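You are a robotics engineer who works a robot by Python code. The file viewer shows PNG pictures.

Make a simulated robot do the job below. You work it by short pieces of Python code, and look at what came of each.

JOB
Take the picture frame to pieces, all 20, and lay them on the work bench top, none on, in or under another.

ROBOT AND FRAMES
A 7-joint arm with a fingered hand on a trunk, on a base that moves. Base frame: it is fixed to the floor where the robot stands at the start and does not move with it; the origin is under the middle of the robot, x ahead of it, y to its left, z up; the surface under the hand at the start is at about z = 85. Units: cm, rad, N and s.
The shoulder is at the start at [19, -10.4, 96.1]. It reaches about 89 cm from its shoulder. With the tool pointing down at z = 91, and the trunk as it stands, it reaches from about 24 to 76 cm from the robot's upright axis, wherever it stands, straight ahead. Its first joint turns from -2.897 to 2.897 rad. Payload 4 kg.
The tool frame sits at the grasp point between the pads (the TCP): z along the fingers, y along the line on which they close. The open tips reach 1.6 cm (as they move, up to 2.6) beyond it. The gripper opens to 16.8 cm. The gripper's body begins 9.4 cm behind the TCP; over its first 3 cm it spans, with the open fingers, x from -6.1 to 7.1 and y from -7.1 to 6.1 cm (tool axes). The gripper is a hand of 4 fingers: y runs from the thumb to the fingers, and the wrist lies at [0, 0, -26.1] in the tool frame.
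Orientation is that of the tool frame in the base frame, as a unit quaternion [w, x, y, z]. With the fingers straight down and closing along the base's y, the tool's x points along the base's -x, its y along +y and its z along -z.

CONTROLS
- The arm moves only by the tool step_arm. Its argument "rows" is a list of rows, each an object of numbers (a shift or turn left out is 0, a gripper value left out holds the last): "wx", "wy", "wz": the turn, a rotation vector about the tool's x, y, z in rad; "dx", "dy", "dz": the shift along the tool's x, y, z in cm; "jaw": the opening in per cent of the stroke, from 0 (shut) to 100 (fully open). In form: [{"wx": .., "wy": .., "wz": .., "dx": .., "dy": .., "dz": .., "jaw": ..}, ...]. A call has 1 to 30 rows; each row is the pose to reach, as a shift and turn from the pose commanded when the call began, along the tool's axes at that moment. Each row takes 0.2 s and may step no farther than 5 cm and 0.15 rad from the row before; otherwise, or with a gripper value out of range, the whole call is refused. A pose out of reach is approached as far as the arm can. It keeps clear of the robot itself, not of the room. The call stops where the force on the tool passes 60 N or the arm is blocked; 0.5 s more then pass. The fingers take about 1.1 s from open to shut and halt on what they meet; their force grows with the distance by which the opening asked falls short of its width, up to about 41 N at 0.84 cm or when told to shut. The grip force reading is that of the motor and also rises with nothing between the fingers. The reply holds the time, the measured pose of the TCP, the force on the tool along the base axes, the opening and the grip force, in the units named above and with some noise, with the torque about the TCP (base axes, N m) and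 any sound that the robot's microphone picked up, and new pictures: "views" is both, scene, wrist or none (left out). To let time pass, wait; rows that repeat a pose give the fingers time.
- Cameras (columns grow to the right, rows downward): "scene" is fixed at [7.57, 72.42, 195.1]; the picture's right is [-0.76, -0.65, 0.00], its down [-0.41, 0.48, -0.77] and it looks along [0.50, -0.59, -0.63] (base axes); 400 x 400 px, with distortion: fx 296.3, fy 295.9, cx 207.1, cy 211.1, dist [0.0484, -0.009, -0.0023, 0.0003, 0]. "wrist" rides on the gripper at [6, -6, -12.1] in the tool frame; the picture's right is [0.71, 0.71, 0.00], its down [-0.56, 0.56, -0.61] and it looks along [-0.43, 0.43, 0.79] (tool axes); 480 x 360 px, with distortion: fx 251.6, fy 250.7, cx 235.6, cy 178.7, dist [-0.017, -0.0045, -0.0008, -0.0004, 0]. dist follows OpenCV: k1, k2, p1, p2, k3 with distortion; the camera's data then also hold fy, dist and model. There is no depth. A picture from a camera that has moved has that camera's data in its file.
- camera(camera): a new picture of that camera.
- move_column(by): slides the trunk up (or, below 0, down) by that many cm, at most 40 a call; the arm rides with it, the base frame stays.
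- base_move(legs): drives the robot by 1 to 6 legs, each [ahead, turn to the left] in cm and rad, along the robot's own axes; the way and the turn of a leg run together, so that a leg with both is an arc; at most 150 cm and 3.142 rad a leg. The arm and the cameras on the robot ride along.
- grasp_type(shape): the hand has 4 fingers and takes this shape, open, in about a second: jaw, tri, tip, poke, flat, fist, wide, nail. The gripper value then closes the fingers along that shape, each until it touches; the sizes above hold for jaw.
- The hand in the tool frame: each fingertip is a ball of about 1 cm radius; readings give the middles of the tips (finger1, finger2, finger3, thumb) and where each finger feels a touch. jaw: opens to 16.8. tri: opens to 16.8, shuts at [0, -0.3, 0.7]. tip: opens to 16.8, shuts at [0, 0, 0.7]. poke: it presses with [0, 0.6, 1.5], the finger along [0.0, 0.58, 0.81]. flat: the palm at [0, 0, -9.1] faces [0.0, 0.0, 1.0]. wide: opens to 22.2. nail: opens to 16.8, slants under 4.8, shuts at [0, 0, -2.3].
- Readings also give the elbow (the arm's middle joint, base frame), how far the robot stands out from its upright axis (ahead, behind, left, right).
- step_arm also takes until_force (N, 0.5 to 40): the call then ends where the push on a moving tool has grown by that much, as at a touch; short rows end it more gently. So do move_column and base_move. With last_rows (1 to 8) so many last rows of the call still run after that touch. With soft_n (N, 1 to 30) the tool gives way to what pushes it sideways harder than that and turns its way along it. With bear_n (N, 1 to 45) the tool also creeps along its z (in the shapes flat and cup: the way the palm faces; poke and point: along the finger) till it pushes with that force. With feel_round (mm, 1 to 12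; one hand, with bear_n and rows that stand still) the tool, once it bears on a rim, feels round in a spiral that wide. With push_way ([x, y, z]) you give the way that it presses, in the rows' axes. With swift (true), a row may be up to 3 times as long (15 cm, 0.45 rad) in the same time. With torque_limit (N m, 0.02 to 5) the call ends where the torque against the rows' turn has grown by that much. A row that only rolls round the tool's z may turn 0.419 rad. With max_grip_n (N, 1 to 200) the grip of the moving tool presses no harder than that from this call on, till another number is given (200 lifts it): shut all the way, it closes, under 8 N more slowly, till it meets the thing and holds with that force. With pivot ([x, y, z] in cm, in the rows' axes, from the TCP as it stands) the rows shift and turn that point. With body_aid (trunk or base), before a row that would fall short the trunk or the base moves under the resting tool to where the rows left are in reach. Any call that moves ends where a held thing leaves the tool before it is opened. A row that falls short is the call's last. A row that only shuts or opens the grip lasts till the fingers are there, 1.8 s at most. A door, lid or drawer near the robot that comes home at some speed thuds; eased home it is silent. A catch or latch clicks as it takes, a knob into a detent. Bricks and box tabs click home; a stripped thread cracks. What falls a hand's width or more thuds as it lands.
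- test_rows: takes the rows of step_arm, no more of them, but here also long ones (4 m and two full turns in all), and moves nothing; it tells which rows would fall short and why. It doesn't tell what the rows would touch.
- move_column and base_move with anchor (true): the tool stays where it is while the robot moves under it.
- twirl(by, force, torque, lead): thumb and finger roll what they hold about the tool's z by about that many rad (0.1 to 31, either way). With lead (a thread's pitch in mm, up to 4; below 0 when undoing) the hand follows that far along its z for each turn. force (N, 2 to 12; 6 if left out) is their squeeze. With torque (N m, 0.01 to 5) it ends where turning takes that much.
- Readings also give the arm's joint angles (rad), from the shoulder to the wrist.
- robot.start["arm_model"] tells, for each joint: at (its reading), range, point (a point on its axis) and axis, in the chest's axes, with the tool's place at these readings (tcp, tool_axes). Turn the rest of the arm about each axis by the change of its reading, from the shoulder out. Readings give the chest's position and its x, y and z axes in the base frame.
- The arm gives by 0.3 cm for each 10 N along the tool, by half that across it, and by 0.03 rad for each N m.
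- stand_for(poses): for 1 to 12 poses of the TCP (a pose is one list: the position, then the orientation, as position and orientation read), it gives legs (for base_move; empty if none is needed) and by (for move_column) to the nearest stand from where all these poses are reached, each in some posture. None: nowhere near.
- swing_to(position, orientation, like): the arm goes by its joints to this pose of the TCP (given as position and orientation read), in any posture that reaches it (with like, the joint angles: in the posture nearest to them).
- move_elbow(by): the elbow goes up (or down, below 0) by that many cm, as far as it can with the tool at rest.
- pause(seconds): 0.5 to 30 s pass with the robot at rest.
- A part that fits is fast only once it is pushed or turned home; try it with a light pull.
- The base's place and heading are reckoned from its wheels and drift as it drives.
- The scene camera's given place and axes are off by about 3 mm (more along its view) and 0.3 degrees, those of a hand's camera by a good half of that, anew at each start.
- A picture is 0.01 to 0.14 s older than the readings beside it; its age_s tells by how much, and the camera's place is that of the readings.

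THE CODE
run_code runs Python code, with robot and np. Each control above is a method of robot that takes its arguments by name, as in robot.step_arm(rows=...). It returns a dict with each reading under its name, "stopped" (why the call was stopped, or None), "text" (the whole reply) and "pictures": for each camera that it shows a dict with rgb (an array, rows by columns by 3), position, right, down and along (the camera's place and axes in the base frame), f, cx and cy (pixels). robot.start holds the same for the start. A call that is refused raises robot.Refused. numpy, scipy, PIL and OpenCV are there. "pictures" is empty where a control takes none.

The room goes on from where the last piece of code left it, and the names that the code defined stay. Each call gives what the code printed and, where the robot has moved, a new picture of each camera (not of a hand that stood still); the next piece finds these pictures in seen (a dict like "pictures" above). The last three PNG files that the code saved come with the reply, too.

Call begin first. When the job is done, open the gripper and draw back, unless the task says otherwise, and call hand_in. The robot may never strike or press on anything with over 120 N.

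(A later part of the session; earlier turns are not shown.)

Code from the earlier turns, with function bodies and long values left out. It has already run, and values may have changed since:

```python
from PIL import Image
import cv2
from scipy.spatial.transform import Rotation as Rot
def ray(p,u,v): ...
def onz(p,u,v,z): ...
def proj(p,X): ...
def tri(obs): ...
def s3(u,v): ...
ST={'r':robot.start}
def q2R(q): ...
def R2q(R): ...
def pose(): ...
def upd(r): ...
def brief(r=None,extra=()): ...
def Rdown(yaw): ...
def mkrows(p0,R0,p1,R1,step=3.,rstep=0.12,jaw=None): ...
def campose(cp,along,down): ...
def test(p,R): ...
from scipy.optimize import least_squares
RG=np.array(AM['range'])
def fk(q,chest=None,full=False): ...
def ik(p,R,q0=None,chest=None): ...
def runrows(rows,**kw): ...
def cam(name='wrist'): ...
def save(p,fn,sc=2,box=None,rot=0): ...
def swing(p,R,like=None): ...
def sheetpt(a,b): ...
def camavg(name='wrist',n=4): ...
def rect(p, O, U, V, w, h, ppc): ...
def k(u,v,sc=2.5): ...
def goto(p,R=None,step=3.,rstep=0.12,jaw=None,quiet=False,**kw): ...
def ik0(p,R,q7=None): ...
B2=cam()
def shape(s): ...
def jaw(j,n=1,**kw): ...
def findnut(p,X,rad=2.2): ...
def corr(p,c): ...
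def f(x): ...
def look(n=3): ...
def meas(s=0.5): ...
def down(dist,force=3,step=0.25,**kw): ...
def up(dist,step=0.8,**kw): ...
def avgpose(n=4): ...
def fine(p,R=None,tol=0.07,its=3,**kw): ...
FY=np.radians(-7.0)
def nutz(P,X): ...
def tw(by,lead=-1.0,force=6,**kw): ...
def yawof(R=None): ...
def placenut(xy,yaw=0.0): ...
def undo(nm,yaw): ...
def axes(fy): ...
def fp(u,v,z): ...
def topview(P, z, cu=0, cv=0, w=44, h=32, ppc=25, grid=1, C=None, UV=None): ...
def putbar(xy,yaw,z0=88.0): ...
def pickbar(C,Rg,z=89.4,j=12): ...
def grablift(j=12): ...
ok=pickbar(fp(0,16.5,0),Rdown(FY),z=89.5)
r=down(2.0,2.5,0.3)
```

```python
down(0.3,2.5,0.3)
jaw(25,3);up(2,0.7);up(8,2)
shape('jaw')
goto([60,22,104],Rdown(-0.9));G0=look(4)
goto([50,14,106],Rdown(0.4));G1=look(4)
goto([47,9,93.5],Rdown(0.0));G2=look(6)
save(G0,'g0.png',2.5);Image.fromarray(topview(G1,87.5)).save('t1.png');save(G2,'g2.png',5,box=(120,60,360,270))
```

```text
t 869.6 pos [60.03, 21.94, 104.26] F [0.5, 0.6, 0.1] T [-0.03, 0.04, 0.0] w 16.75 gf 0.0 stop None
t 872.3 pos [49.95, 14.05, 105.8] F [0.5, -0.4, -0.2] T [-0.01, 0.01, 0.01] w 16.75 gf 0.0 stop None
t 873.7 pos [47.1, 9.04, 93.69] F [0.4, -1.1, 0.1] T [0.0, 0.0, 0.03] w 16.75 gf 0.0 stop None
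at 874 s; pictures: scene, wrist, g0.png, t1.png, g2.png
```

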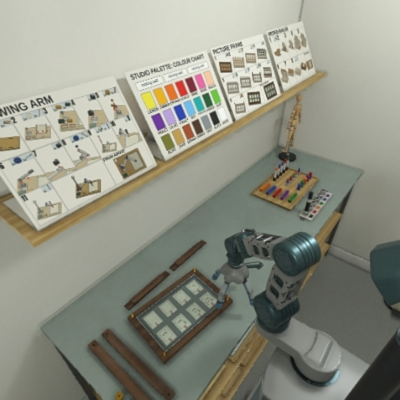

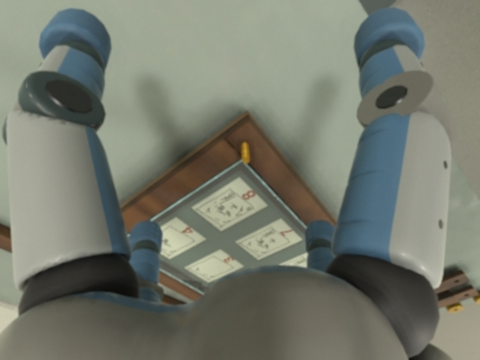

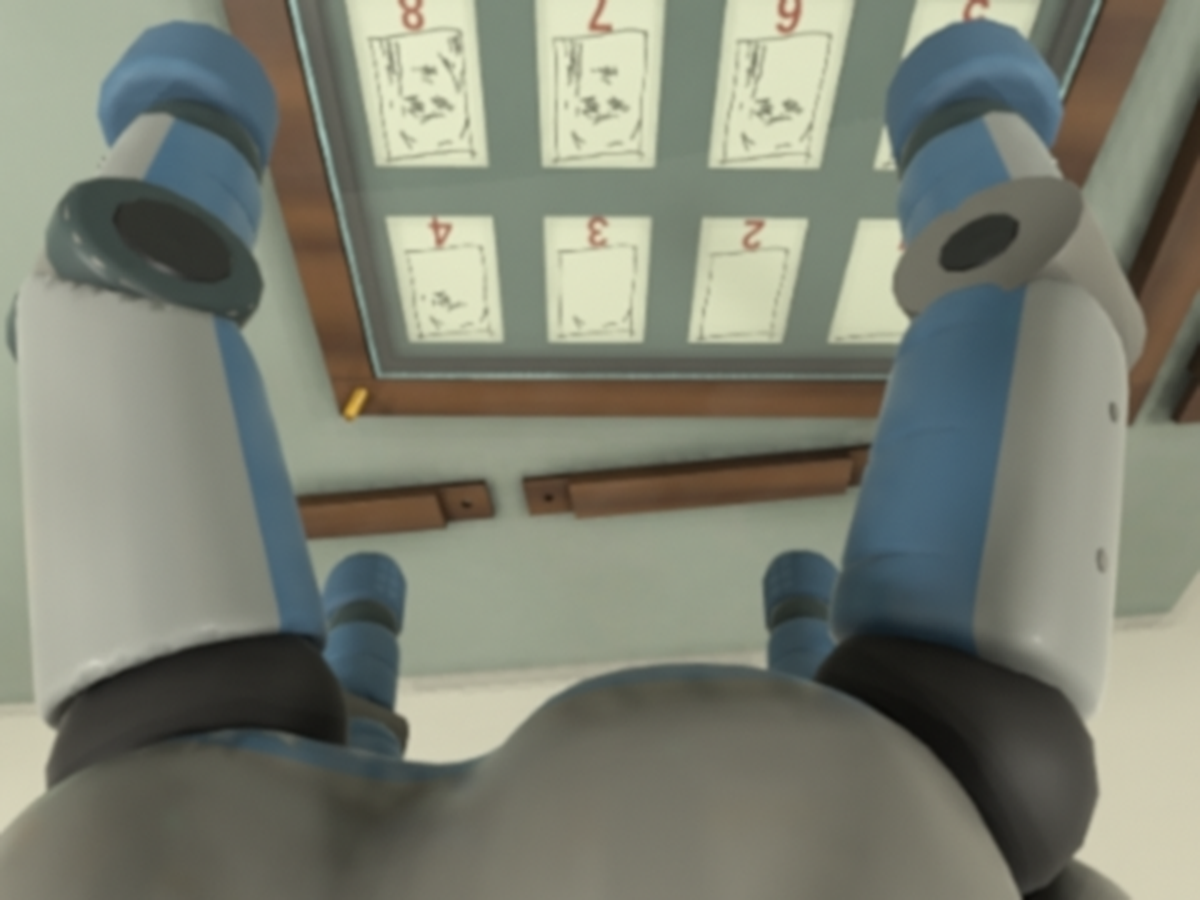

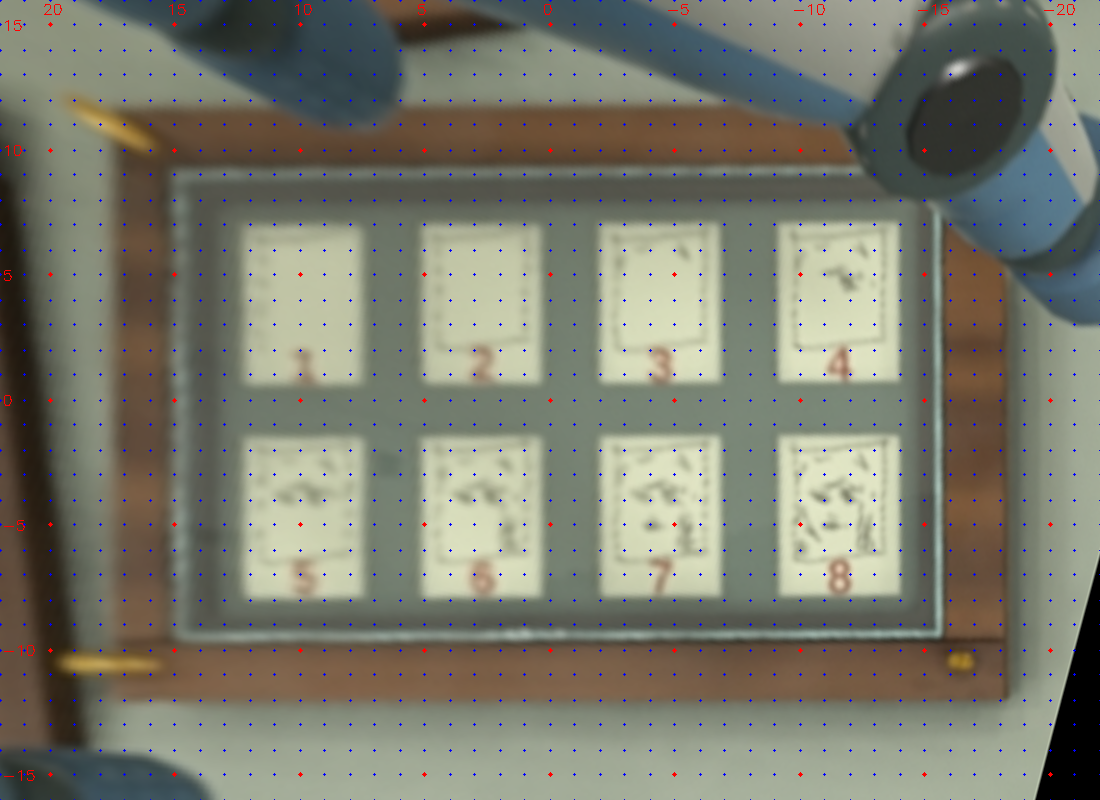

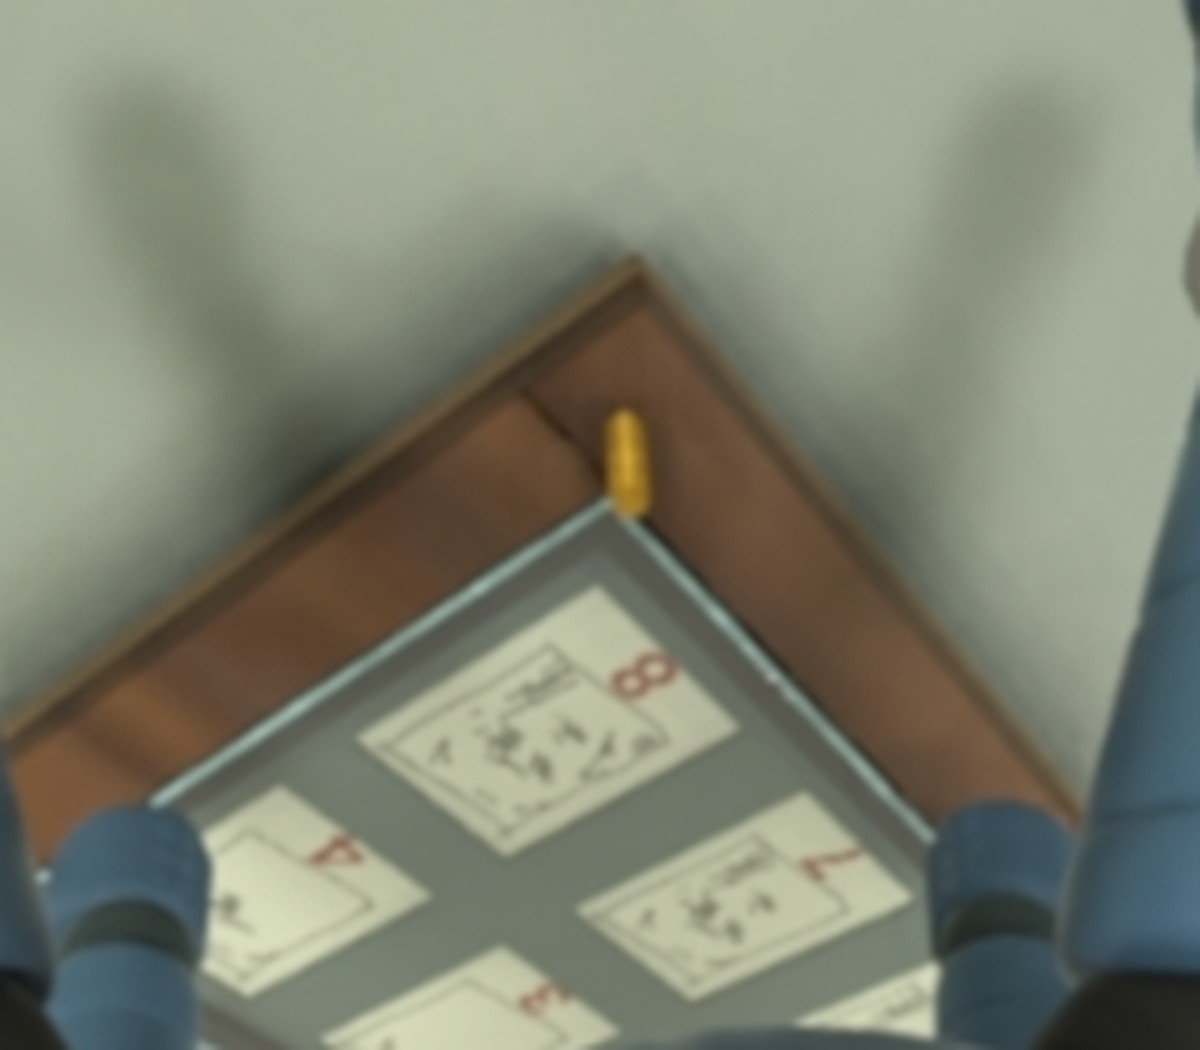

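```python
goto([52,20,106],Rdown(0))
ims=[]
for s in ('jaw','tri','wide','poke','flat','fist'):
    r=shape(s);print(s,r['gripper_width'],r['fingertips'])
    if s in ('jaw','tri','wide'):
        for j in (60,40,25,15):
            r=jaw(j,2); print('  ',j,r['gripper_width'],r['grasp_force'],r['fingertips'])
            if j==25: ims.append(cam()['rgb'])
    else: ims.append(cam()['rgb'])
Image.fromarray(np.vstack([np.hstack(ims[:3]),np.hstack(ims[3:])])).save('shapes.png')
shape('jaw')
```

```text
t 875.2 pos [52.02, 19.99, 106.19] F [0.0, 0.2, -0.6] T [-0.03, 0.0, -0.01] w 16.75 gf 0.0 stop None
jaw 16.75 [[9.39, 0.01, 0.74], [0.04, 9.32, 0.72], [-9.31, 0.03, 0.62], [-0.03, -9.26, 0.71]]
   60 10.0 0.0 [[6.02, 0.0, 0.67], [-0.01, 6.0, 0.73], [-5.98, -0.03, 0.7], [-0.03, -5.87, 0.66]]
   40 6.74 0.2 [[4.08, -0.02, 0.7], [0.0, 4.33, 0.69], [-4.25, -0.02, 0.64], [0.01, -4.33, 0.59]]
   25 4.22 0.1 [[2.91, 0.02, 0.6], [-0.01, 3.04, 0.66], [-3.01, 0.0, 0.6], [0.01, -2.97, 0.58]]
   15 2.57 0.0 [[2.21, -0.12, 0.59], [-0.05, 2.08, 0.66], [-2.12, -0.03, 0.58], [-0.01, -2.15, 0.71]]
tri 16.64 [[9.0, -0.03, 0.76], [0.0, 9.08, 0.8], [-9.13, -0.04, 0.7], [-0.04, -9.06, 0.81]]
   60 10.01 0.1 [[5.84, 0.08, 0.68], [-0.04, 5.96, 0.72], [-5.98, -0.03, 0.71], [0.04, -6.02, 0.7]]
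   40 6.63 0.0 [[4.29, -0.01, 0.62], [-0.02, 4.34, 0.75], [-4.23, 0.01, 0.74], [0.01, -4.33, 0.68]]
   25 4.22 0.0 [[3.14, -0.01, 0.69], [0.0, 3.1, 0.67], [-2.92, 0.09, 0.71], [0.0, -3.06, 0.73]]
   15 2.38 0.0 [[2.16, 0.06, 0.74], [0.02, 2.1, 0.67], [-2.03, 0.02, 0.6], [0.0, -2.25, 0.7]]
wide 21.78 [[11.75, 0.0, -0.74], [-0.05, 11.58, -0.77], [-11.58, 0.03, -0.71], [0.05, -11.89, -0.89]]
   60 13.2 0.1 [[7.56, 0.05, 0.73], [-0.04, 7.52, 0.7], [-7.59, 0.0, 0.76], [0.01, -7.61, 0.64]]
   40 8.79 0.0 [[5.24, 0.08, 0.75], [0.06, 5.44, 0.78], [-5.28, 0.03, 0.71], [0.02, -5.4, 0.54]]
   25 5.45 0.1 [[3.6, -0.05, 0.72], [0.04, 3.71, 0.69], [-3.69, -0.01, 0.64], [-0.04, -3.62, 0.7]]
   15 3.34 0.0 [[2.1, -0.03, 0.46], [0.03, 2.04, 0.5], [-2.02, 0.09, 0.52], [0.03, -2.41, 0.48]]
poke 0.02 [[1.86, -0.07, -2.27], [0.04, 2.01, -2.39], [-1.88, -0.04, -2.38], [-0.01, 0.54, 0.52]]
flat 16.04 [[2.56, -0.04, 1.55], [0.01, 3.32, 1.75], [-2.66, -0.05, 1.65], [0.05, 2.22, -0.28]]
fist 0.0 [[0.64, 0.07, 0.75], [0.0, 1.69, 1.23], [-0.56, -0.05, 0.8], [-0.02, 1.08, -0.5]]
at 901 s; pictures: scene, wrist, shapes.png
```

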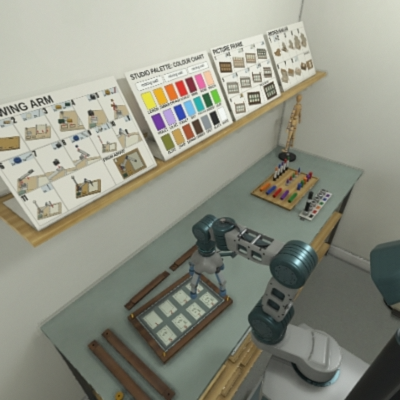

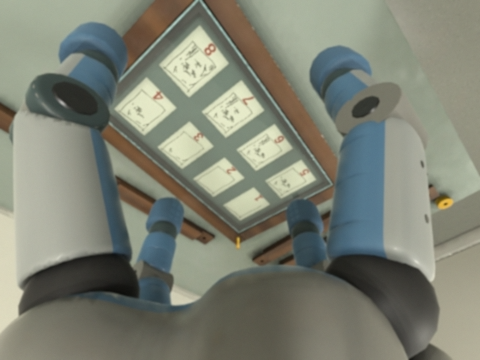

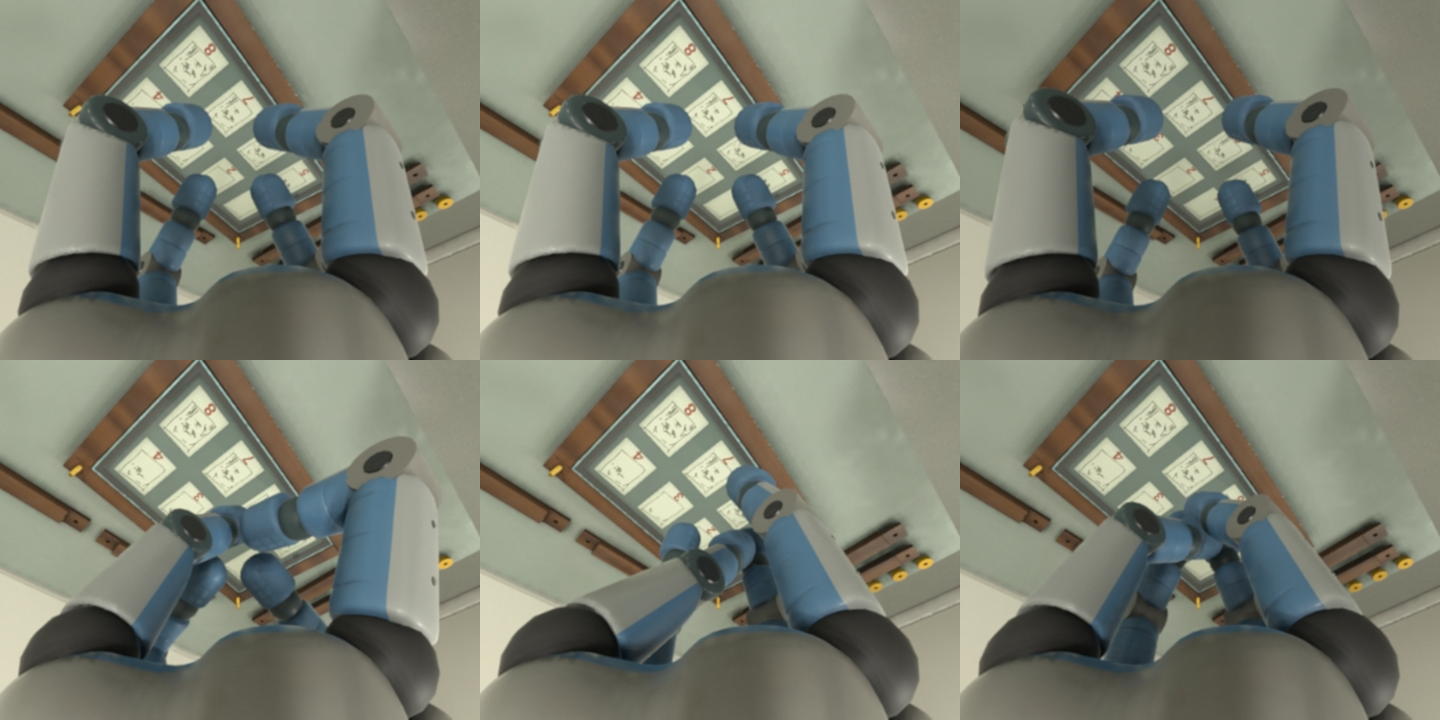

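```python
def Rslab(phi,roll,yaw=0.):
    # tool z pitched down by phi from +x; roll=0: camera up (away from robot when vertical); roll about tool z
    z=np.array([np.cos(phi),0,-np.sin(phi)]);c=np.array([np.sin(phi),0,np.cos(phi)]);s=np.cross(z,c)
    x=(c+s)/np.sqrt(2);y=np.cross(z,x)
    R=np.c_[x,y,z]
    assert np.allclose(R@np.array([1,-1,0])/np.sqrt(2),c)
    return Rot.from_rotvec([0,0,yaw]).as_matrix()@R@Rot.from_rotvec([0,0,roll]).as_matrix()
def ikc(p,R,chest,q0):
    def f(q):
        a,b=fk(q,chest); return np.r_[a-p,30*Rot.from_matrix(b.T@R).as_rotvec(),0.3*q[4],0.05*(q-q0)]
    s=least_squares(f,np.clip(q0,RG[:,0]+.06,RG[:,1]-.06),bounds=(RG[:,0]+0.05,RG[:,1]-0.05))
    return s.x,np.linalg.norm(s.fun[:6])
for bx,by,cz in ((-20,15,110),(-25,15,110),(-30,15,110),(-25,5,110),(-25,15,100)):
    print('base',bx,by,cz)
    for y in (26,-10):
        q=np.array([1.0,-1.2,0.5,2,0,-1,0.8])
        for ph in (0,45,90):
            ph_=np.radians(ph)
            p=np.array([50-17.5*np.cos(ph_)-(ph/90*4),y,86+17.5*np.sin(ph_)])
            q,e=ikc(p,Rslab(ph_,0),[bx,by,cz],q)
            print('  ',y,ph,q,round(e,2))
```

```text
base -20 15 110
   26 0 [ 1.65 -2.18  1.53  1.64 -1.42 -1.96  0.93] 5.18
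   26 45 [ 0.53 -1.    1.06  2.52 -1.42 -1.89  1.15] 16.45
   26 90 [ 0.07 -0.34  0.52  1.22 -0.    1.4   2.63] 0.0
   -10 0 [ 1.52 -1.31  1.32  2.15  0.59 -1.96  2.91] 0.01
   -10 45 [ 1.74 -1.44  0.32  2.   -0.21  0.05  2.16] 0.0
   -10 90 [ 0.76 -0.49  0.8   0.77  0.    1.58  2.08] 0.0
base -25 15 110
   26 0 [ 1.26 -1.78  1.5   1.69 -1.42 -1.96  0.95] 4.88
   26 45 [ 0.2  -0.45  1.03  2.52 -1.42 -1.74  1.05] 15.81
   26 90 [-0.12 -0.06  0.76  0.83 -0.    1.55  2.54] 0.0
   -10 0 [ 2.81 -2.25  1.65  0.81 -0.79 -0.72  1.77] 0.0
   -10 45 [ 2.28 -1.99  0.8   1.21 -0.22  0.36  2.22] 0.0
   -10 90 [ 0.37 -0.    1.08  0.26  0.    1.78  1.99] 0.94
base -30 15 110
   26 0 [ 0.92 -1.41  1.48  1.73 -1.42 -1.96  0.96] 3.74
   26 45 [-0.57  0.88  0.97  2.52 -1.42 -1.26  0.84] 14.87
   26 90 [-0.16  0.    1.08  0.26  0.    1.76  2.51] 1.82
   -10 0 [ 2.6  -2.16  1.71  0.65 -0.59 -0.7   1.95] 0.0
   -10 45 [ 2.13 -1.89  0.92  0.99 -0.19  0.45  2.27] 0.0
   -10 90 [0.34 0.   1.1  0.26 0.   1.69 2.01] 4.33
base -25 5 110
   26 0 [-1.18  1.04  1.3   2.2  -0.39 -1.96  1.99] 0.0
   26 45 [-1.43  1.27  0.3   2.04  0.11  0.03  2.47] 0.0
   26 90 [-0.36  0.06  1.04  0.33  0.    1.77  2.65] 0.01
   -10 0 [ 1.28 -1.29  1.27  2.19 -0.06 -1.89  2.3 ] 0.0
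   -10 45 [ 1.28 -1.31  0.21  2.17  0.02 -0.02  2.38] 0.0
   -10 90 [ 0.45 -0.29  0.86  0.65  0.    1.63  2.2 ] 0.0
base -25 15 100
   26 0 [ 1.18 -1.7   1.13  2.06 -1.42 -1.96  0.95] 4.98
   26 45 [ 0.46 -0.82  0.87  2.52 -1.42 -1.8   1.05] 21.57
   26 90 [-0.17  0.    0.88  0.26  0.    1.96  2.52] 1.74
   -10 0 [ 2.75 -2.2   1.24  1.27 -0.8  -0.76  1.74] 0.01
   -10 45 [ 2.06 -1.79  0.54  1.28 -0.22  0.54  2.28] 0.0
   -10 90 [0.37 0.   0.91 0.26 0.   1.88 1.99] 4.27
at 901 s; pictures: none, as the robot has not moved
```

```python
def mapview(P,z,x0,x1,y0,y1,ppc=20,grid=1):
    im=rect(P,[x1,y1,z],[0,-1,0],[-1,0,0],y1-y0,x1-x0,ppc).copy()
    return drawgrid(im,x0,x1,y0,y1,ppc,grid)
def drawgrid(im,x0,x1,y0,y1,ppc,grid=1):
    if grid:
        for yy in range(int(np.ceil(y0)),int(y1)+1):
            c=int(round((y1-yy)*ppc-.5))
            for xx in range(int(np.ceil(x0)),int(x1)+1):
                if yy%grid==0 and xx%grid==0:
                    big=yy%5==0 and xx%5==0
                    cv2.circle(im,(c,int(round((x1-xx)*ppc-.5))),2 if big else 1,(255,0,0) if big else (0,0,255),-1)
            if yy%5==0: cv2.putText(im,str(yy),(c-10,14),0,0.5,(255,0,0),1)
        for xx in range(int(np.ceil(x0)),int(x1)+1):
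            if xx%5==0: cv2.putText(im,str(xx),(2,int((x1-xx)*ppc)+5),0,0.5,(255,0,0),1)
    return im
goto([38,20,100],Rdown(0.8));E1=look(3)
goto([38,12,100],Rdown(-2.3));E2=look(3)
Image.fromarray(np.vstack([mapview(E1,85,28,44,5,68,20),mapview(E2,85,28,44,-38,25,20)])).save('e.png')
```

```text
t 905.2 pos [37.77, 20.06, 99.93] F [-0.6, 0.8, -0.1] T [-0.02, 0.02, 0.01] w 16.79 gf 0.0 stop None
t 910.9 pos [37.9, 11.88, 99.99] F [-0.1, -0.6, 0.5] T [-0.03, 0.01, 0.01] w 16.79 gf 0.0 stop None
at 911 s; pictures: scene, wrist, e.png
```

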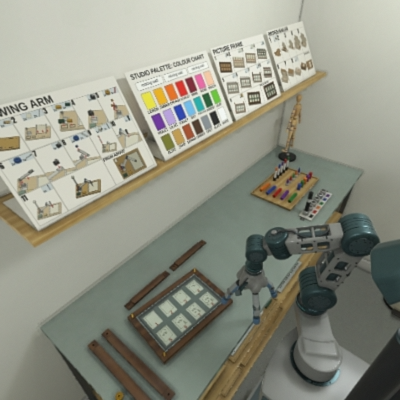

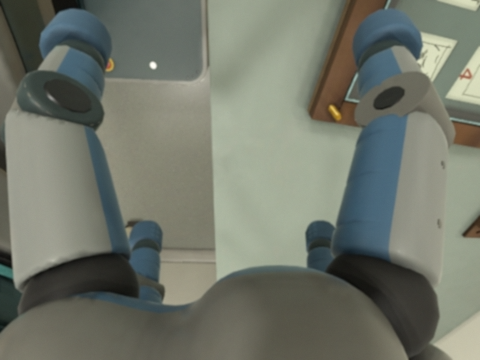

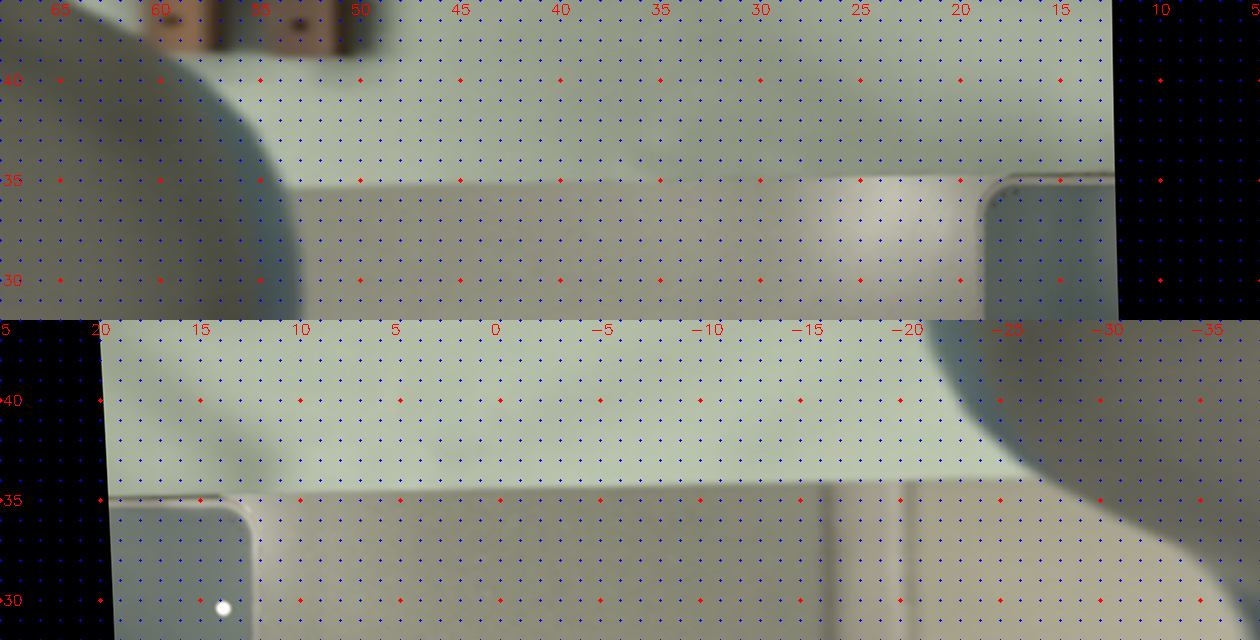

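```python
goto([55,22,100],Rdown(FY));shape('tip');jaw(72,2)
goto(fp(13.9,0,95),Rdown(FY))
r=goto(fp(13.9,0,87.6),Rdown(FY),step=0.8,until_force=3);print(avgpose()[0])
r=goto(fp(12.3,0,87.6),Rdown(FY),step=0.4,until_force=15);brief(r,['touch','fingertips'])
```

```text
t 915.2 pos [54.91, 22.23, 99.94] F [0.8, 0.0, -0.3] T [0.03, 0.0, 0.0] w 16.79 gf 0.0 stop None
t 919.5 pos [74.06, 24.25, 94.82] F [-0.5, 0.6, -0.5] T [-0.02, -0.01, -0.02] w 12.0 gf 0.1 stop None
t 922.8 pos [74.03, 24.51, 87.64] F [-1.2, -0.7, -0.2] T [-0.02, -0.01, 0.02] w 12.0 gf 0.1 stop None
[74.02 24.51 87.66]
t 925.2 pos [72.76, 24.76, 87.77] F [7.4, -0.2, -0.8] T [-0.05, -0.04, 0.03] w 12.0 gf 0.0 stop None
t 925.2 pos [72.76, 24.76, 87.77] F [7.4, -0.2, -0.8] T [-0.05, -0.04, 0.03] w 12.0 gf 0.0 stop None ('touch', [None, [0.8, 6.98, 0.38], None, [0.85, -6.97, 0.48]]) ('fingertips', [[12.38, -0.01, -1.26], [0.01, 6.94, 0.73], [-12.37, -0.02, -1.17], [-0.03, -6.94, 0.67]])
at 925 s; pictures: scene, wrist
```

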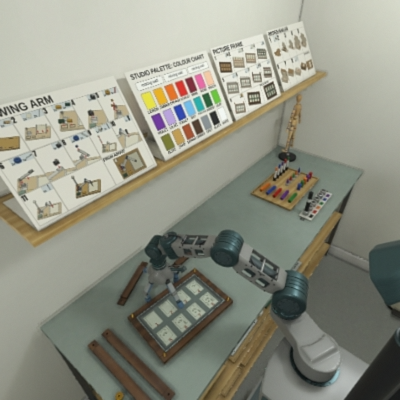

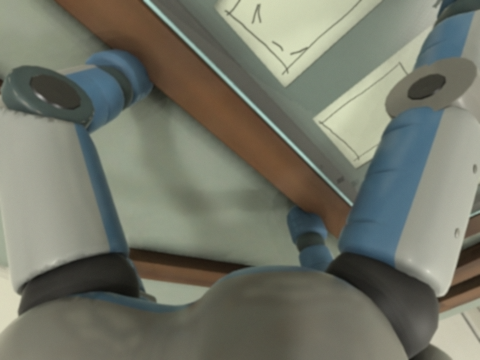

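```python
BY=0.02
r=goto([66,24.6,87.65],Rdown(BY),step=0.4,rstep=0.01,until_force=15);brief(r,['touch'])
r=goto([55.6,24.4,87.65],Rdown(BY),step=0.4,until_force=15);brief(r,['touch'])
r=meas();brief(r,['mean force'])
```

```text
t 929.8 pos [66.19, 24.75, 87.61] F [7.4, 0.6, 0.2] T [0.0, -0.01, -0.34] w 12.07 gf 1.6 stop None
t 929.8 pos [66.19, 24.75, 87.61] F [7.4, 0.6, 0.2] T [0.0, -0.01, -0.34] w 12.07 gf 1.6 stop None ('touch', [None, [0.77, 7.01, 0.41], None, [0.9, -6.91, 0.43]])
t 935.7 pos [55.44, 24.03, 87.55] F [4.3, 1.1, 0.2] T [0.0, 0.03, -0.17] w 11.98 gf 0.9 stop None
t 935.7 pos [55.44, 24.03, 87.55] F [4.3, 1.1, 0.2] T [0.0, 0.03, -0.17] w 11.98 gf 0.9 stop None ('touch', [None, [0.82, 6.94, 0.44], None, [0.95, -6.85, 0.44]])
t 936.2 pos [55.45, 24.03, 87.55] F [3.6, 1.3, 0.1] T [-0.01, -0.03, -0.11] w 11.98 gf 1.0 stop None ('mean force', [3.74, 0.03, 0.23])
at 936 s; pictures: scene, wrist
```

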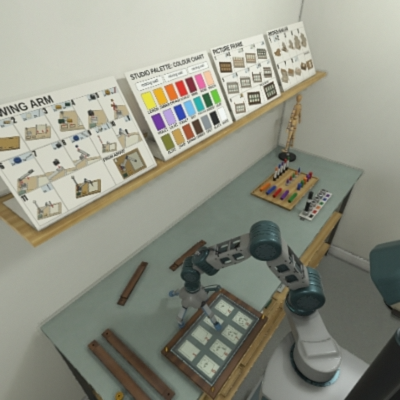

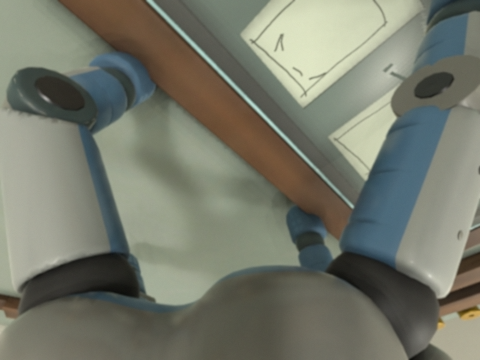

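```python
goto(pose()[0]+[1,0,0],step=0.5,quiet=True);up(8,1.5)
shape('jaw')
goto([64,24,104],Rdown(-0.8));G0=look(3)
goto([38,12,104],Rdown(0.4));G1=look(3)
Image.fromarray(mapview(G0,86.2,62,100,-15,50,18)).save('g0.png');Image.fromarray(mapview(G1,87.45,24,60,0,48,24)).save('g1.png')
```

```text
t 941.3 pos [63.91, 23.92, 104.0] F [0.3, 0.8, -0.2] T [0.03, -0.03, 0.0] w 16.81 gf 0.1 stop None
t 943.8 pos [38.2, 11.98, 103.82] F [-0.5, 0.4, -0.1] T [-0.02, 0.01, 0.02] w 16.81 gf 0.2 stop None
at 944 s; pictures: scene, wrist, g0.png, g1.png
```

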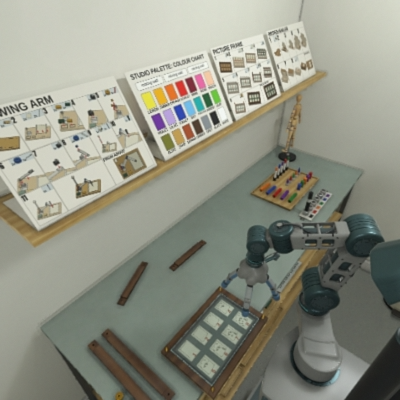

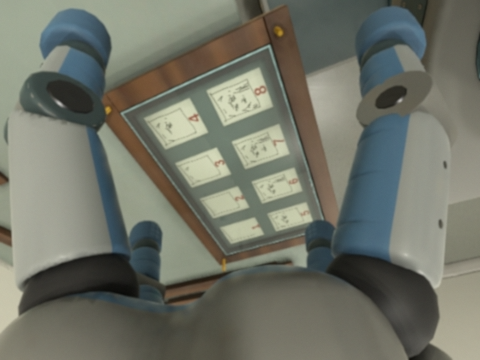

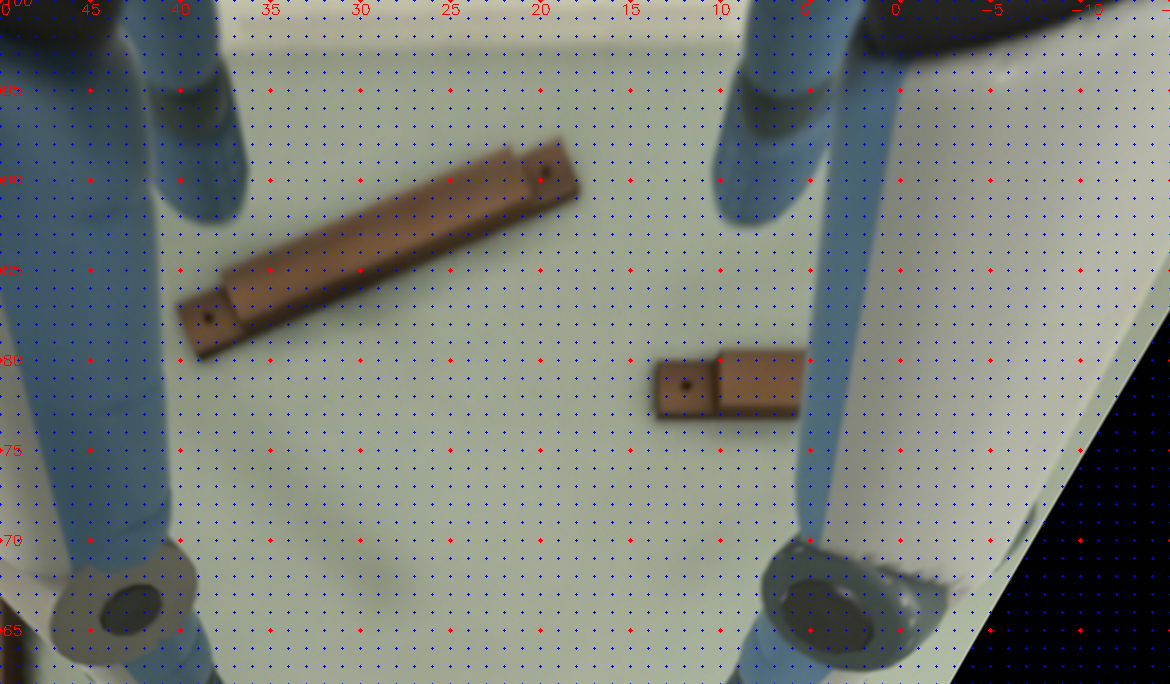

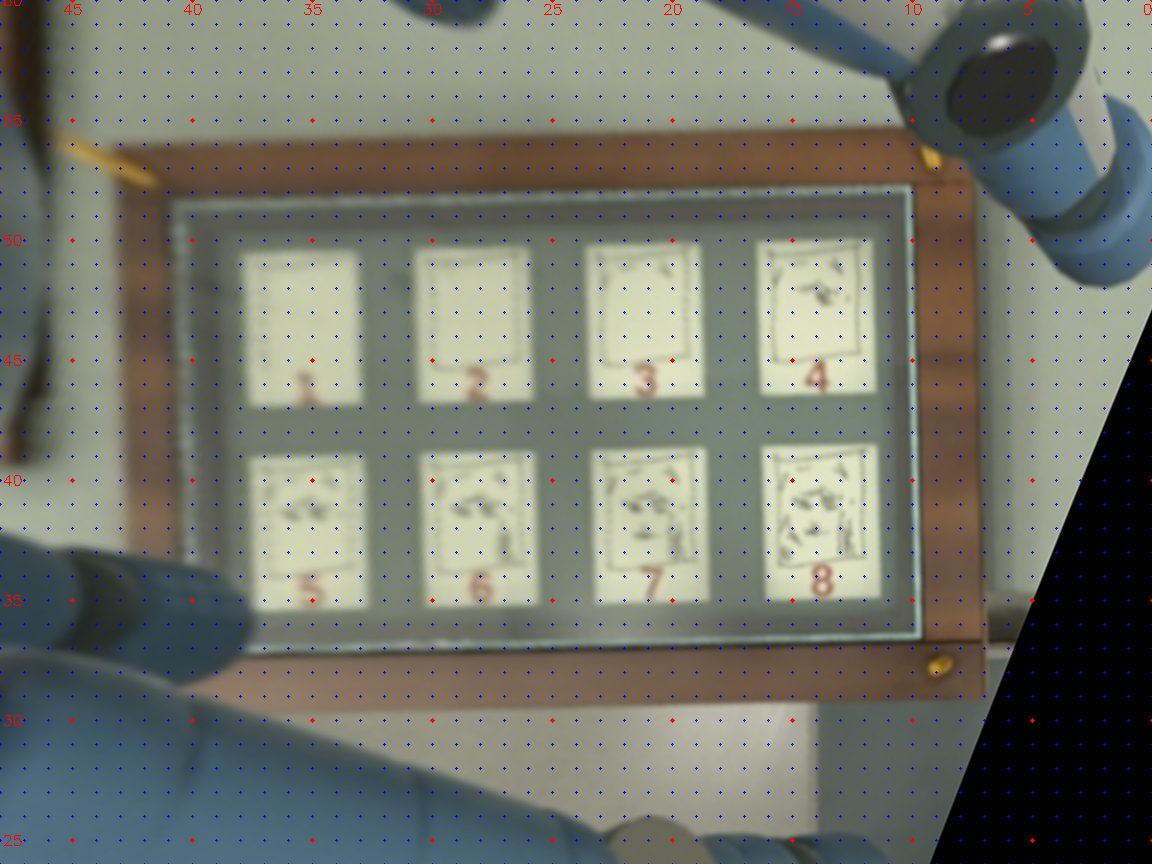

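```python
goto([56.6,25,98],Rdown(BY),quiet=True);shape('tip');jaw(72,2)
r=goto([56.6,25,91],Rdown(BY),quiet=True)
r=goto([56.6,25,87.65],Rdown(BY),step=0.6,until_force=3)
r=goto([51.9,25,87.65],Rdown(BY),step=0.3,until_force=15);brief(r,['touch'])
goto(pose()[0]+[1,0,0],step=0.5,quiet=True);up(9,1.5)
shape('jaw')
goto([42,12,106],Rdown(0.4))
r=upd(robot.base_move(legs=[[-14,0]]));brief(r,['robot x, y, heading'])
G1=look(3)
Image.fromarray(mapview(G1,87.45,22,58,0,48,24)).save('g1.png')
```

```text
t 951.1 pos [56.48, 24.99, 87.7] F [-0.3, -0.9, -0.3] T [-0.02, 0.0, 0.03] w 12.1 gf 0.0 stop None
t 954.8 pos [52.17, 25.09, 87.53] F [2.4, -0.2, -0.5] T [-0.04, 0.01, -0.02] w 10.22 gf 9.1 stop None
t 954.8 pos [52.17, 25.09, 87.53] F [2.4, -0.2, -0.5] T [-0.04, 0.01, -0.02] w 10.22 gf 9.1 stop None ('touch', [None, [0.86, 5.99, 0.35], None, [0.95, -6.18, 0.37]])
t 955.9 pos [52.59, 25.06, 87.59] F [-0.5, -1.1, -0.8] T [0.01, 0.01, 0.01] w 11.91 gf 0.1 stop stopped in row 3: the held thing left the tool; the commanded pose is now the measured one
t 960.4 pos [42.06, 12.09, 105.87] F [-0.7, 0.0, -0.5] T [-0.04, -0.03, -0.01] w 16.75 gf 0.1 stop None
t 961.9 pos [27.79, 12.05, 105.91] F [0.2, 1.0, 0.0] T [-0.02, -0.02, -0.02] w 16.75 gf 0.0 stop None ('robot x, y, heading', [-10.07, 14.64, -0.005])
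at 962 s; pictures: scene, wrist, g1.png
```

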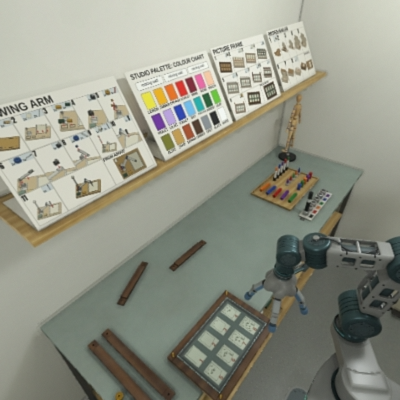

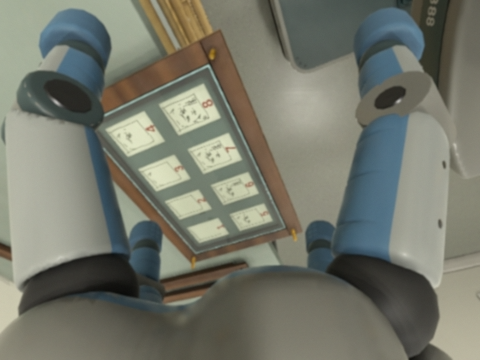

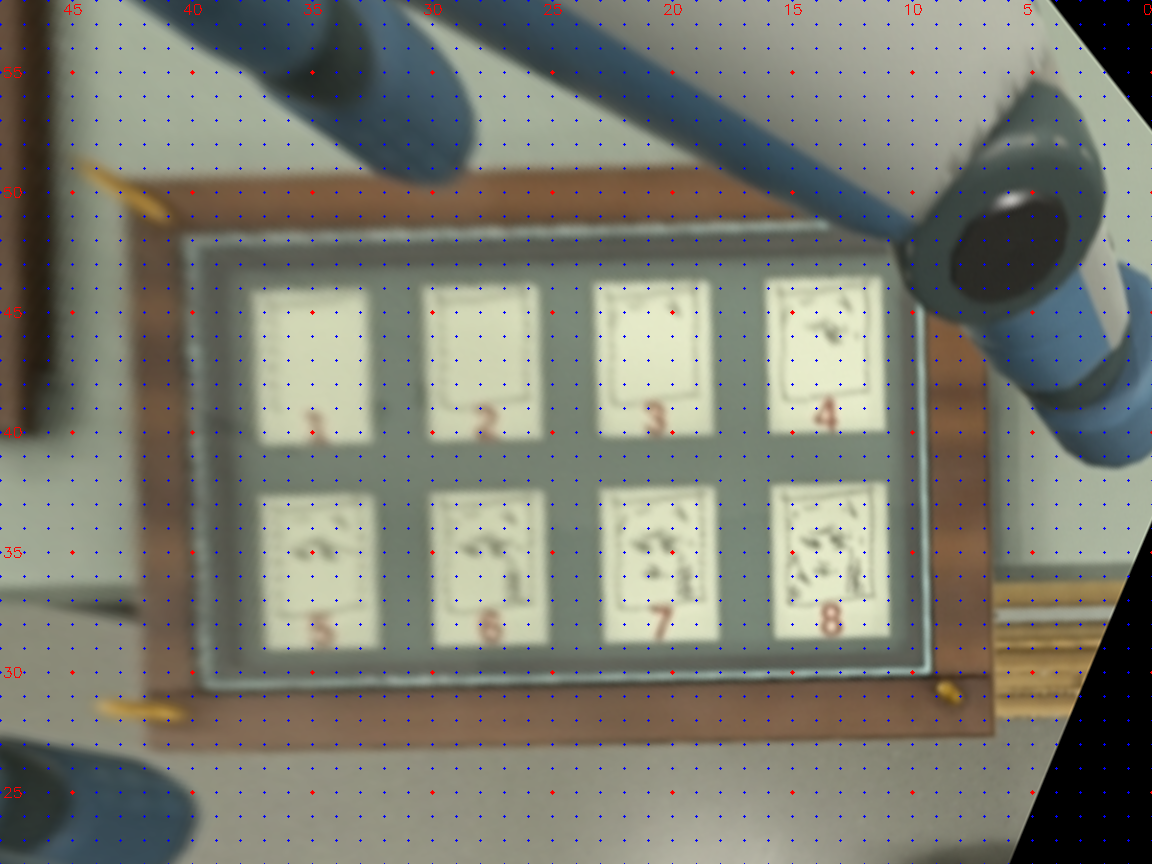

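```python
def pivpose(ph,xfar=51.05,y=24.5,L=18.7,h=1.25,roll=0):
    # board pivots about its far bottom edge
    p=np.array([xfar-L*np.cos(ph)+h*np.sin(ph),y,85+L*np.sin(ph)+h*np.cos(ph)])
    return p,Rslab(ph,roll,BY)
for bx,cz in ((-27,110),(-27,103),(-32,106),(-20,103),(-12,110)):
    print('base',bx,cz)
    for q00 in ([-1.2,1.2,1.3,2.1,0,-1.8,2.3],[0.8,-1.2,1.3,2.1,0,-1.8,2.3]):
      q=np.array(q00)
      for ph in (0,25,50,70,90):
        p,R=pivpose(np.radians(ph))
        q,e=ikc(p,R,[bx,14.6,cz],q)
        print('  ',ph,q,round(e,2))
```

```text
base -27 110
   0 [-1.06  1.18  1.29  2.21  0.38 -1.96  2.71] 0.01
   25 [-2.15  2.29  0.8   1.7  -0.16 -0.48  2.21] 0.0
   50 [-1.76  1.92  0.72  1.24 -0.13  0.5   2.28] 0.0
   70 [-1.    1.1   0.74  0.94 -0.09  1.11  2.33] 0.0
   90 [-0.14  0.    1.09  0.26  0.    1.7   2.47] 4.11
   0 [ 1.16 -1.67  1.49  1.71 -1.42 -1.96  0.95] 3.54
   25 [ 0.3  -0.64  1.    2.52 -1.42 -1.86  1.05] 4.82
   50 [-0.41  0.29  0.06  2.22  0.06  0.17  2.42] 0.0
   70 [-0.38  0.29  0.43  1.44  0.04  0.93  2.39] 0.0
   90 [-0.14  0.    1.09  0.26  0.    1.7   2.47] 4.11
base -27 103
   0 [-0.9   0.98  1.01  2.51  0.29 -1.96  2.62] 0.0
   25 [-1.02  1.33  0.15  2.52 -0.37 -0.6   2.  ] 0.0
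   50 [-0.77  0.85  0.05  1.96 -0.07  0.43  2.31] 0.0
   70 [-0.54  0.51  0.46  1.14  0.01  1.19  2.36] 0.0
   90 [-0.14  0.    0.98  0.26  0.    1.77  2.47] 6.21
   0 [ 1.12 -1.63  1.22  1.98 -1.42 -1.96  0.95] 3.56
   25 [ 0.42 -0.81  0.89  2.52 -1.42 -1.9   1.03] 8.79
   50 [-0.39  0.26 -0.07  2.09  0.08  0.42  2.41] 0.0
   70 [-0.41  0.33  0.42  1.2   0.05  1.17  2.36] 0.0
   90 [-0.14  0.    0.98  0.26  0.    1.77  2.47] 6.21
base -32 106
   0 [-0.61  0.6   1.11  2.38  0.04 -1.92  2.39] 0.0
   25 [-0.66  0.71  0.26  2.52 -0.1  -0.76  2.25] 0.0
   50 [-0.57  0.55  0.19  1.89 -0.    0.36  2.35] 0.0
   70 [-0.43  0.36  0.68  0.91  0.05  1.21  2.36] 0.0
   90 [-0.13  0.    1.05  0.26  0.    1.64  2.46] 8.73
   0 [-0.5   0.46  1.12  2.4  -0.07 -1.96  2.29] 0.0
   25 [-0.66  0.71  0.26  2.52 -0.1  -0.76  2.25] 0.0
   50 [-0.57  0.55  0.19  1.89 -0.    0.36  2.35] 0.0
   70 [-0.43  0.36  0.68  0.91  0.05  1.21  2.36] 0.0
   90 [-0.13  0.    1.05  0.26  0.    1.64  2.46] 8.73
base -20 103
   0 [-1.41  1.59  1.03  2.45  0.54 -1.96  2.86] 0.01
   25 [-2.12  2.31  0.42  2.08 -0.21 -0.47  2.17] 0.0
   50 [-1.94  2.1   0.47  1.38 -0.14  0.59  2.3 ] 0.0
   70 [-1.07  1.21  0.45  1.17 -0.14  1.18  2.34] 0.0
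   90 [-0.15  0.    0.94  0.26  0.    1.91  2.48] 1.4
   0 [ 1.67 -2.18  1.27  1.89 -1.42 -1.96  0.93] 4.19
   25 [ 0.82 -1.36  0.9   2.52 -1.42 -1.96  1.07] 9.78
   50 [ 0.54 -0.86  0.91  2.52 -1.42 -1.72  1.06] 22.9
   70 [-0.27  0.09  0.11  1.62  0.11  1.06  2.41] 0.0
   90 [-0.15  0.    0.94  0.26  0.    1.91  2.48] 1.4
base -12 110
   0 [-2.25  2.31  1.26  2.12  0.31 -1.82  2.65] 0.0
   25 [-1.89  2.31  0.47  2.52 -0.58 -0.84  1.7 ] 0.77
   50 [-2.05  2.21  0.32  1.86 -0.12  0.26  2.25] 0.0
   70 [-1.57  1.74  0.46  1.39 -0.12  0.95  2.26] 0.0
   90 [-0.96  1.03  0.73  0.88  0.    1.54  2.26] 0.0
   0 [ 1.77 -2.31  1.4   1.91 -1.28 -1.96  1.12] 5.9
   25 [ 1.19 -1.8   1.01  2.52 -1.42 -1.96  1.14] 8.05
   50 [ 0.85 -1.35  1.05  2.52 -1.42 -1.84  1.16] 19.64
   70 [ 0.47 -0.67  1.09  2.52 -1.42 -1.53  1.1 ] 28.83
   90 [ 0.02 -0.26  0.43  1.36 -0.    1.36  2.58] 0.0
at 962 s; pictures: none, as the robot has not moved
```

```python
for cz in (104,110):
  for ph in (0,15,30,45,60,75,90):
    p,R=pivpose(np.radians(ph));ok=[]
    for bx in range(-58,-6,3):
        q,e=ikc(p,R,[bx,14.6,cz],np.array([-0.5,0.5,0.5,1.8,0,-1.5+3*ph/90,2.35]))
        if e<0.02 and 0.6<q[3]<2.4 and -1.75<q[5]<1.42 and abs(q[4])<0.3 and abs(q[0])<1.0: ok.append(bx)
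    print(cz,ph,ok)
```

```text
104 0 [-58, -55, -52, -49, -46, -43, -40, -37]
104 15 [-58, -55, -52, -49, -46, -43, -40]
104 30 [-58, -55, -52, -49, -46, -43, -40, -37, -34]
104 45 [-52, -49, -46, -43, -40, -37, -34, -31, -28, -25]
104 60 [-40, -37, -34, -31, -28, -25, -22, -19, -16, -13, -10]
104 75 [-25, -22, -19, -16, -13, -10, -7]
104 90 []
110 0 [-58, -55, -52, -49, -46, -43, -40]
110 15 [-58, -55, -52, -49, -46, -43]
110 30 [-58, -55, -52, -49, -46, -43, -40, -37, -34]
110 45 [-55, -52, -49, -46, -43, -40, -37, -34, -31, -28]
110 60 [-43, -40, -37, -34, -31, -28, -25, -22, -19, -16, -13]
110 75 [-31, -28, -25, -22, -19, -16, -13, -10, -7]
110 90 [-13, -10, -7]
at 962 s; pictures: none, as the robot has not moved
```

```python
print('wall foot behind',onz(B2,200,275,0),onz(B2,165,274,0))
r=upd(robot.base_move(legs=[[-40,0]],until_force=10));brief(r,['robot x, y, heading','joint angles'])
pt=np.array([15,24.5,104.]);Rt=Rslab(np.radians(45),0,BY)
qb,e=ikc(pt,Rt,ST['r']['chest position'],np.array([-0.5,0.5,0.3,2.0,0,0,2.35]));print(qb,e)
qa=np.array(ST['r']['joint angles'])
for s in np.linspace(0,1,6):
    a_,b_,pts=fk(qa+(qb-qa)*s,full=True);print(a_,pts[3],pts[5])
```

```text
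wall foot behind [-172.38   33.2     0.  ] [-175.47   65.41    0.  ]
t 970.3 pos [-12.09, 11.95, 105.99] F [0.7, 1.1, -0.2] T [0.01, 0.02, -0.01] w 16.75 gf 0.1 stop None ('robot x, y, heading', [-49.85, 15.02, -0.006]) ('joint angles', [0.977, -1.438, -0.262, 2.084, 0.007, 1.319, -1.511])
[-0.57  0.55 -0.1   2.28 -0.    0.18  2.35] 7.533599525087718e-05
[-12.    11.99 105.86] [-37.77  -0.51 135.58] [-12.03  12.03 131.94]
[ -3.04  15.07 104.26] [-33.31   3.53 135.67] [ -6.88  13.65 130.02]
[  4.51  18.25 103.3 ] [-30.02   8.43 135.74] [ -3.26  16.08 128.1 ]
[ 10.2   21.15 102.95] [-28.15  13.75 135.78] [ -1.42  18.92 126.19]
[ 13.74  23.36 103.2 ] [-27.83  19.   135.79] [ -1.5   21.74 124.3 ]
[ 15.   24.5 104. ] [-29.03  23.7  135.77] [ -3.43  24.13 122.45]
at 970 s; pictures: scene, wrist
```

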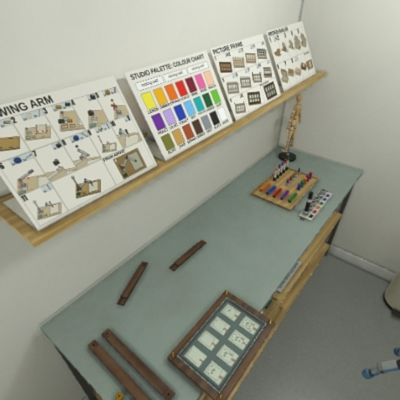

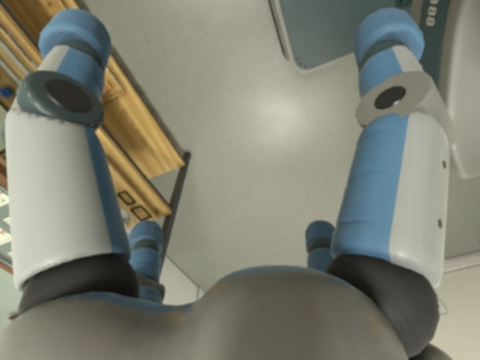

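```python
swing(pt,Rt,qb)
H0=look(3)
pp=np.array([21,24.5,86.25]);R0_=Rslab(0,0,BY)
t=test(pp,R0_);print(t)
Image.fromarray(mapview(H0,87.45,22,58,0,48,24)).save('g1.png')
```

```text
t 974.6 pos [15.11, 24.48, 103.99] F [0.2, -0.3, -0.1] T [0.02, 0.0, 0.01] w 16.75 gf 0.0 stop None ('joint angles', [-0.55, 0.513, -0.099, 2.276, 0.009, 0.182, 2.361])
every row is in reach
fingertips at the last pose, as now bent (base frame): [[21.7, 18.0, 92.8], [21.6, 17.9, 79.6], [21.5, 31.2, 79.6], [21.5, 31.1, 92.8]]
at 975 s; pictures: scene, wrist, g1.png
```

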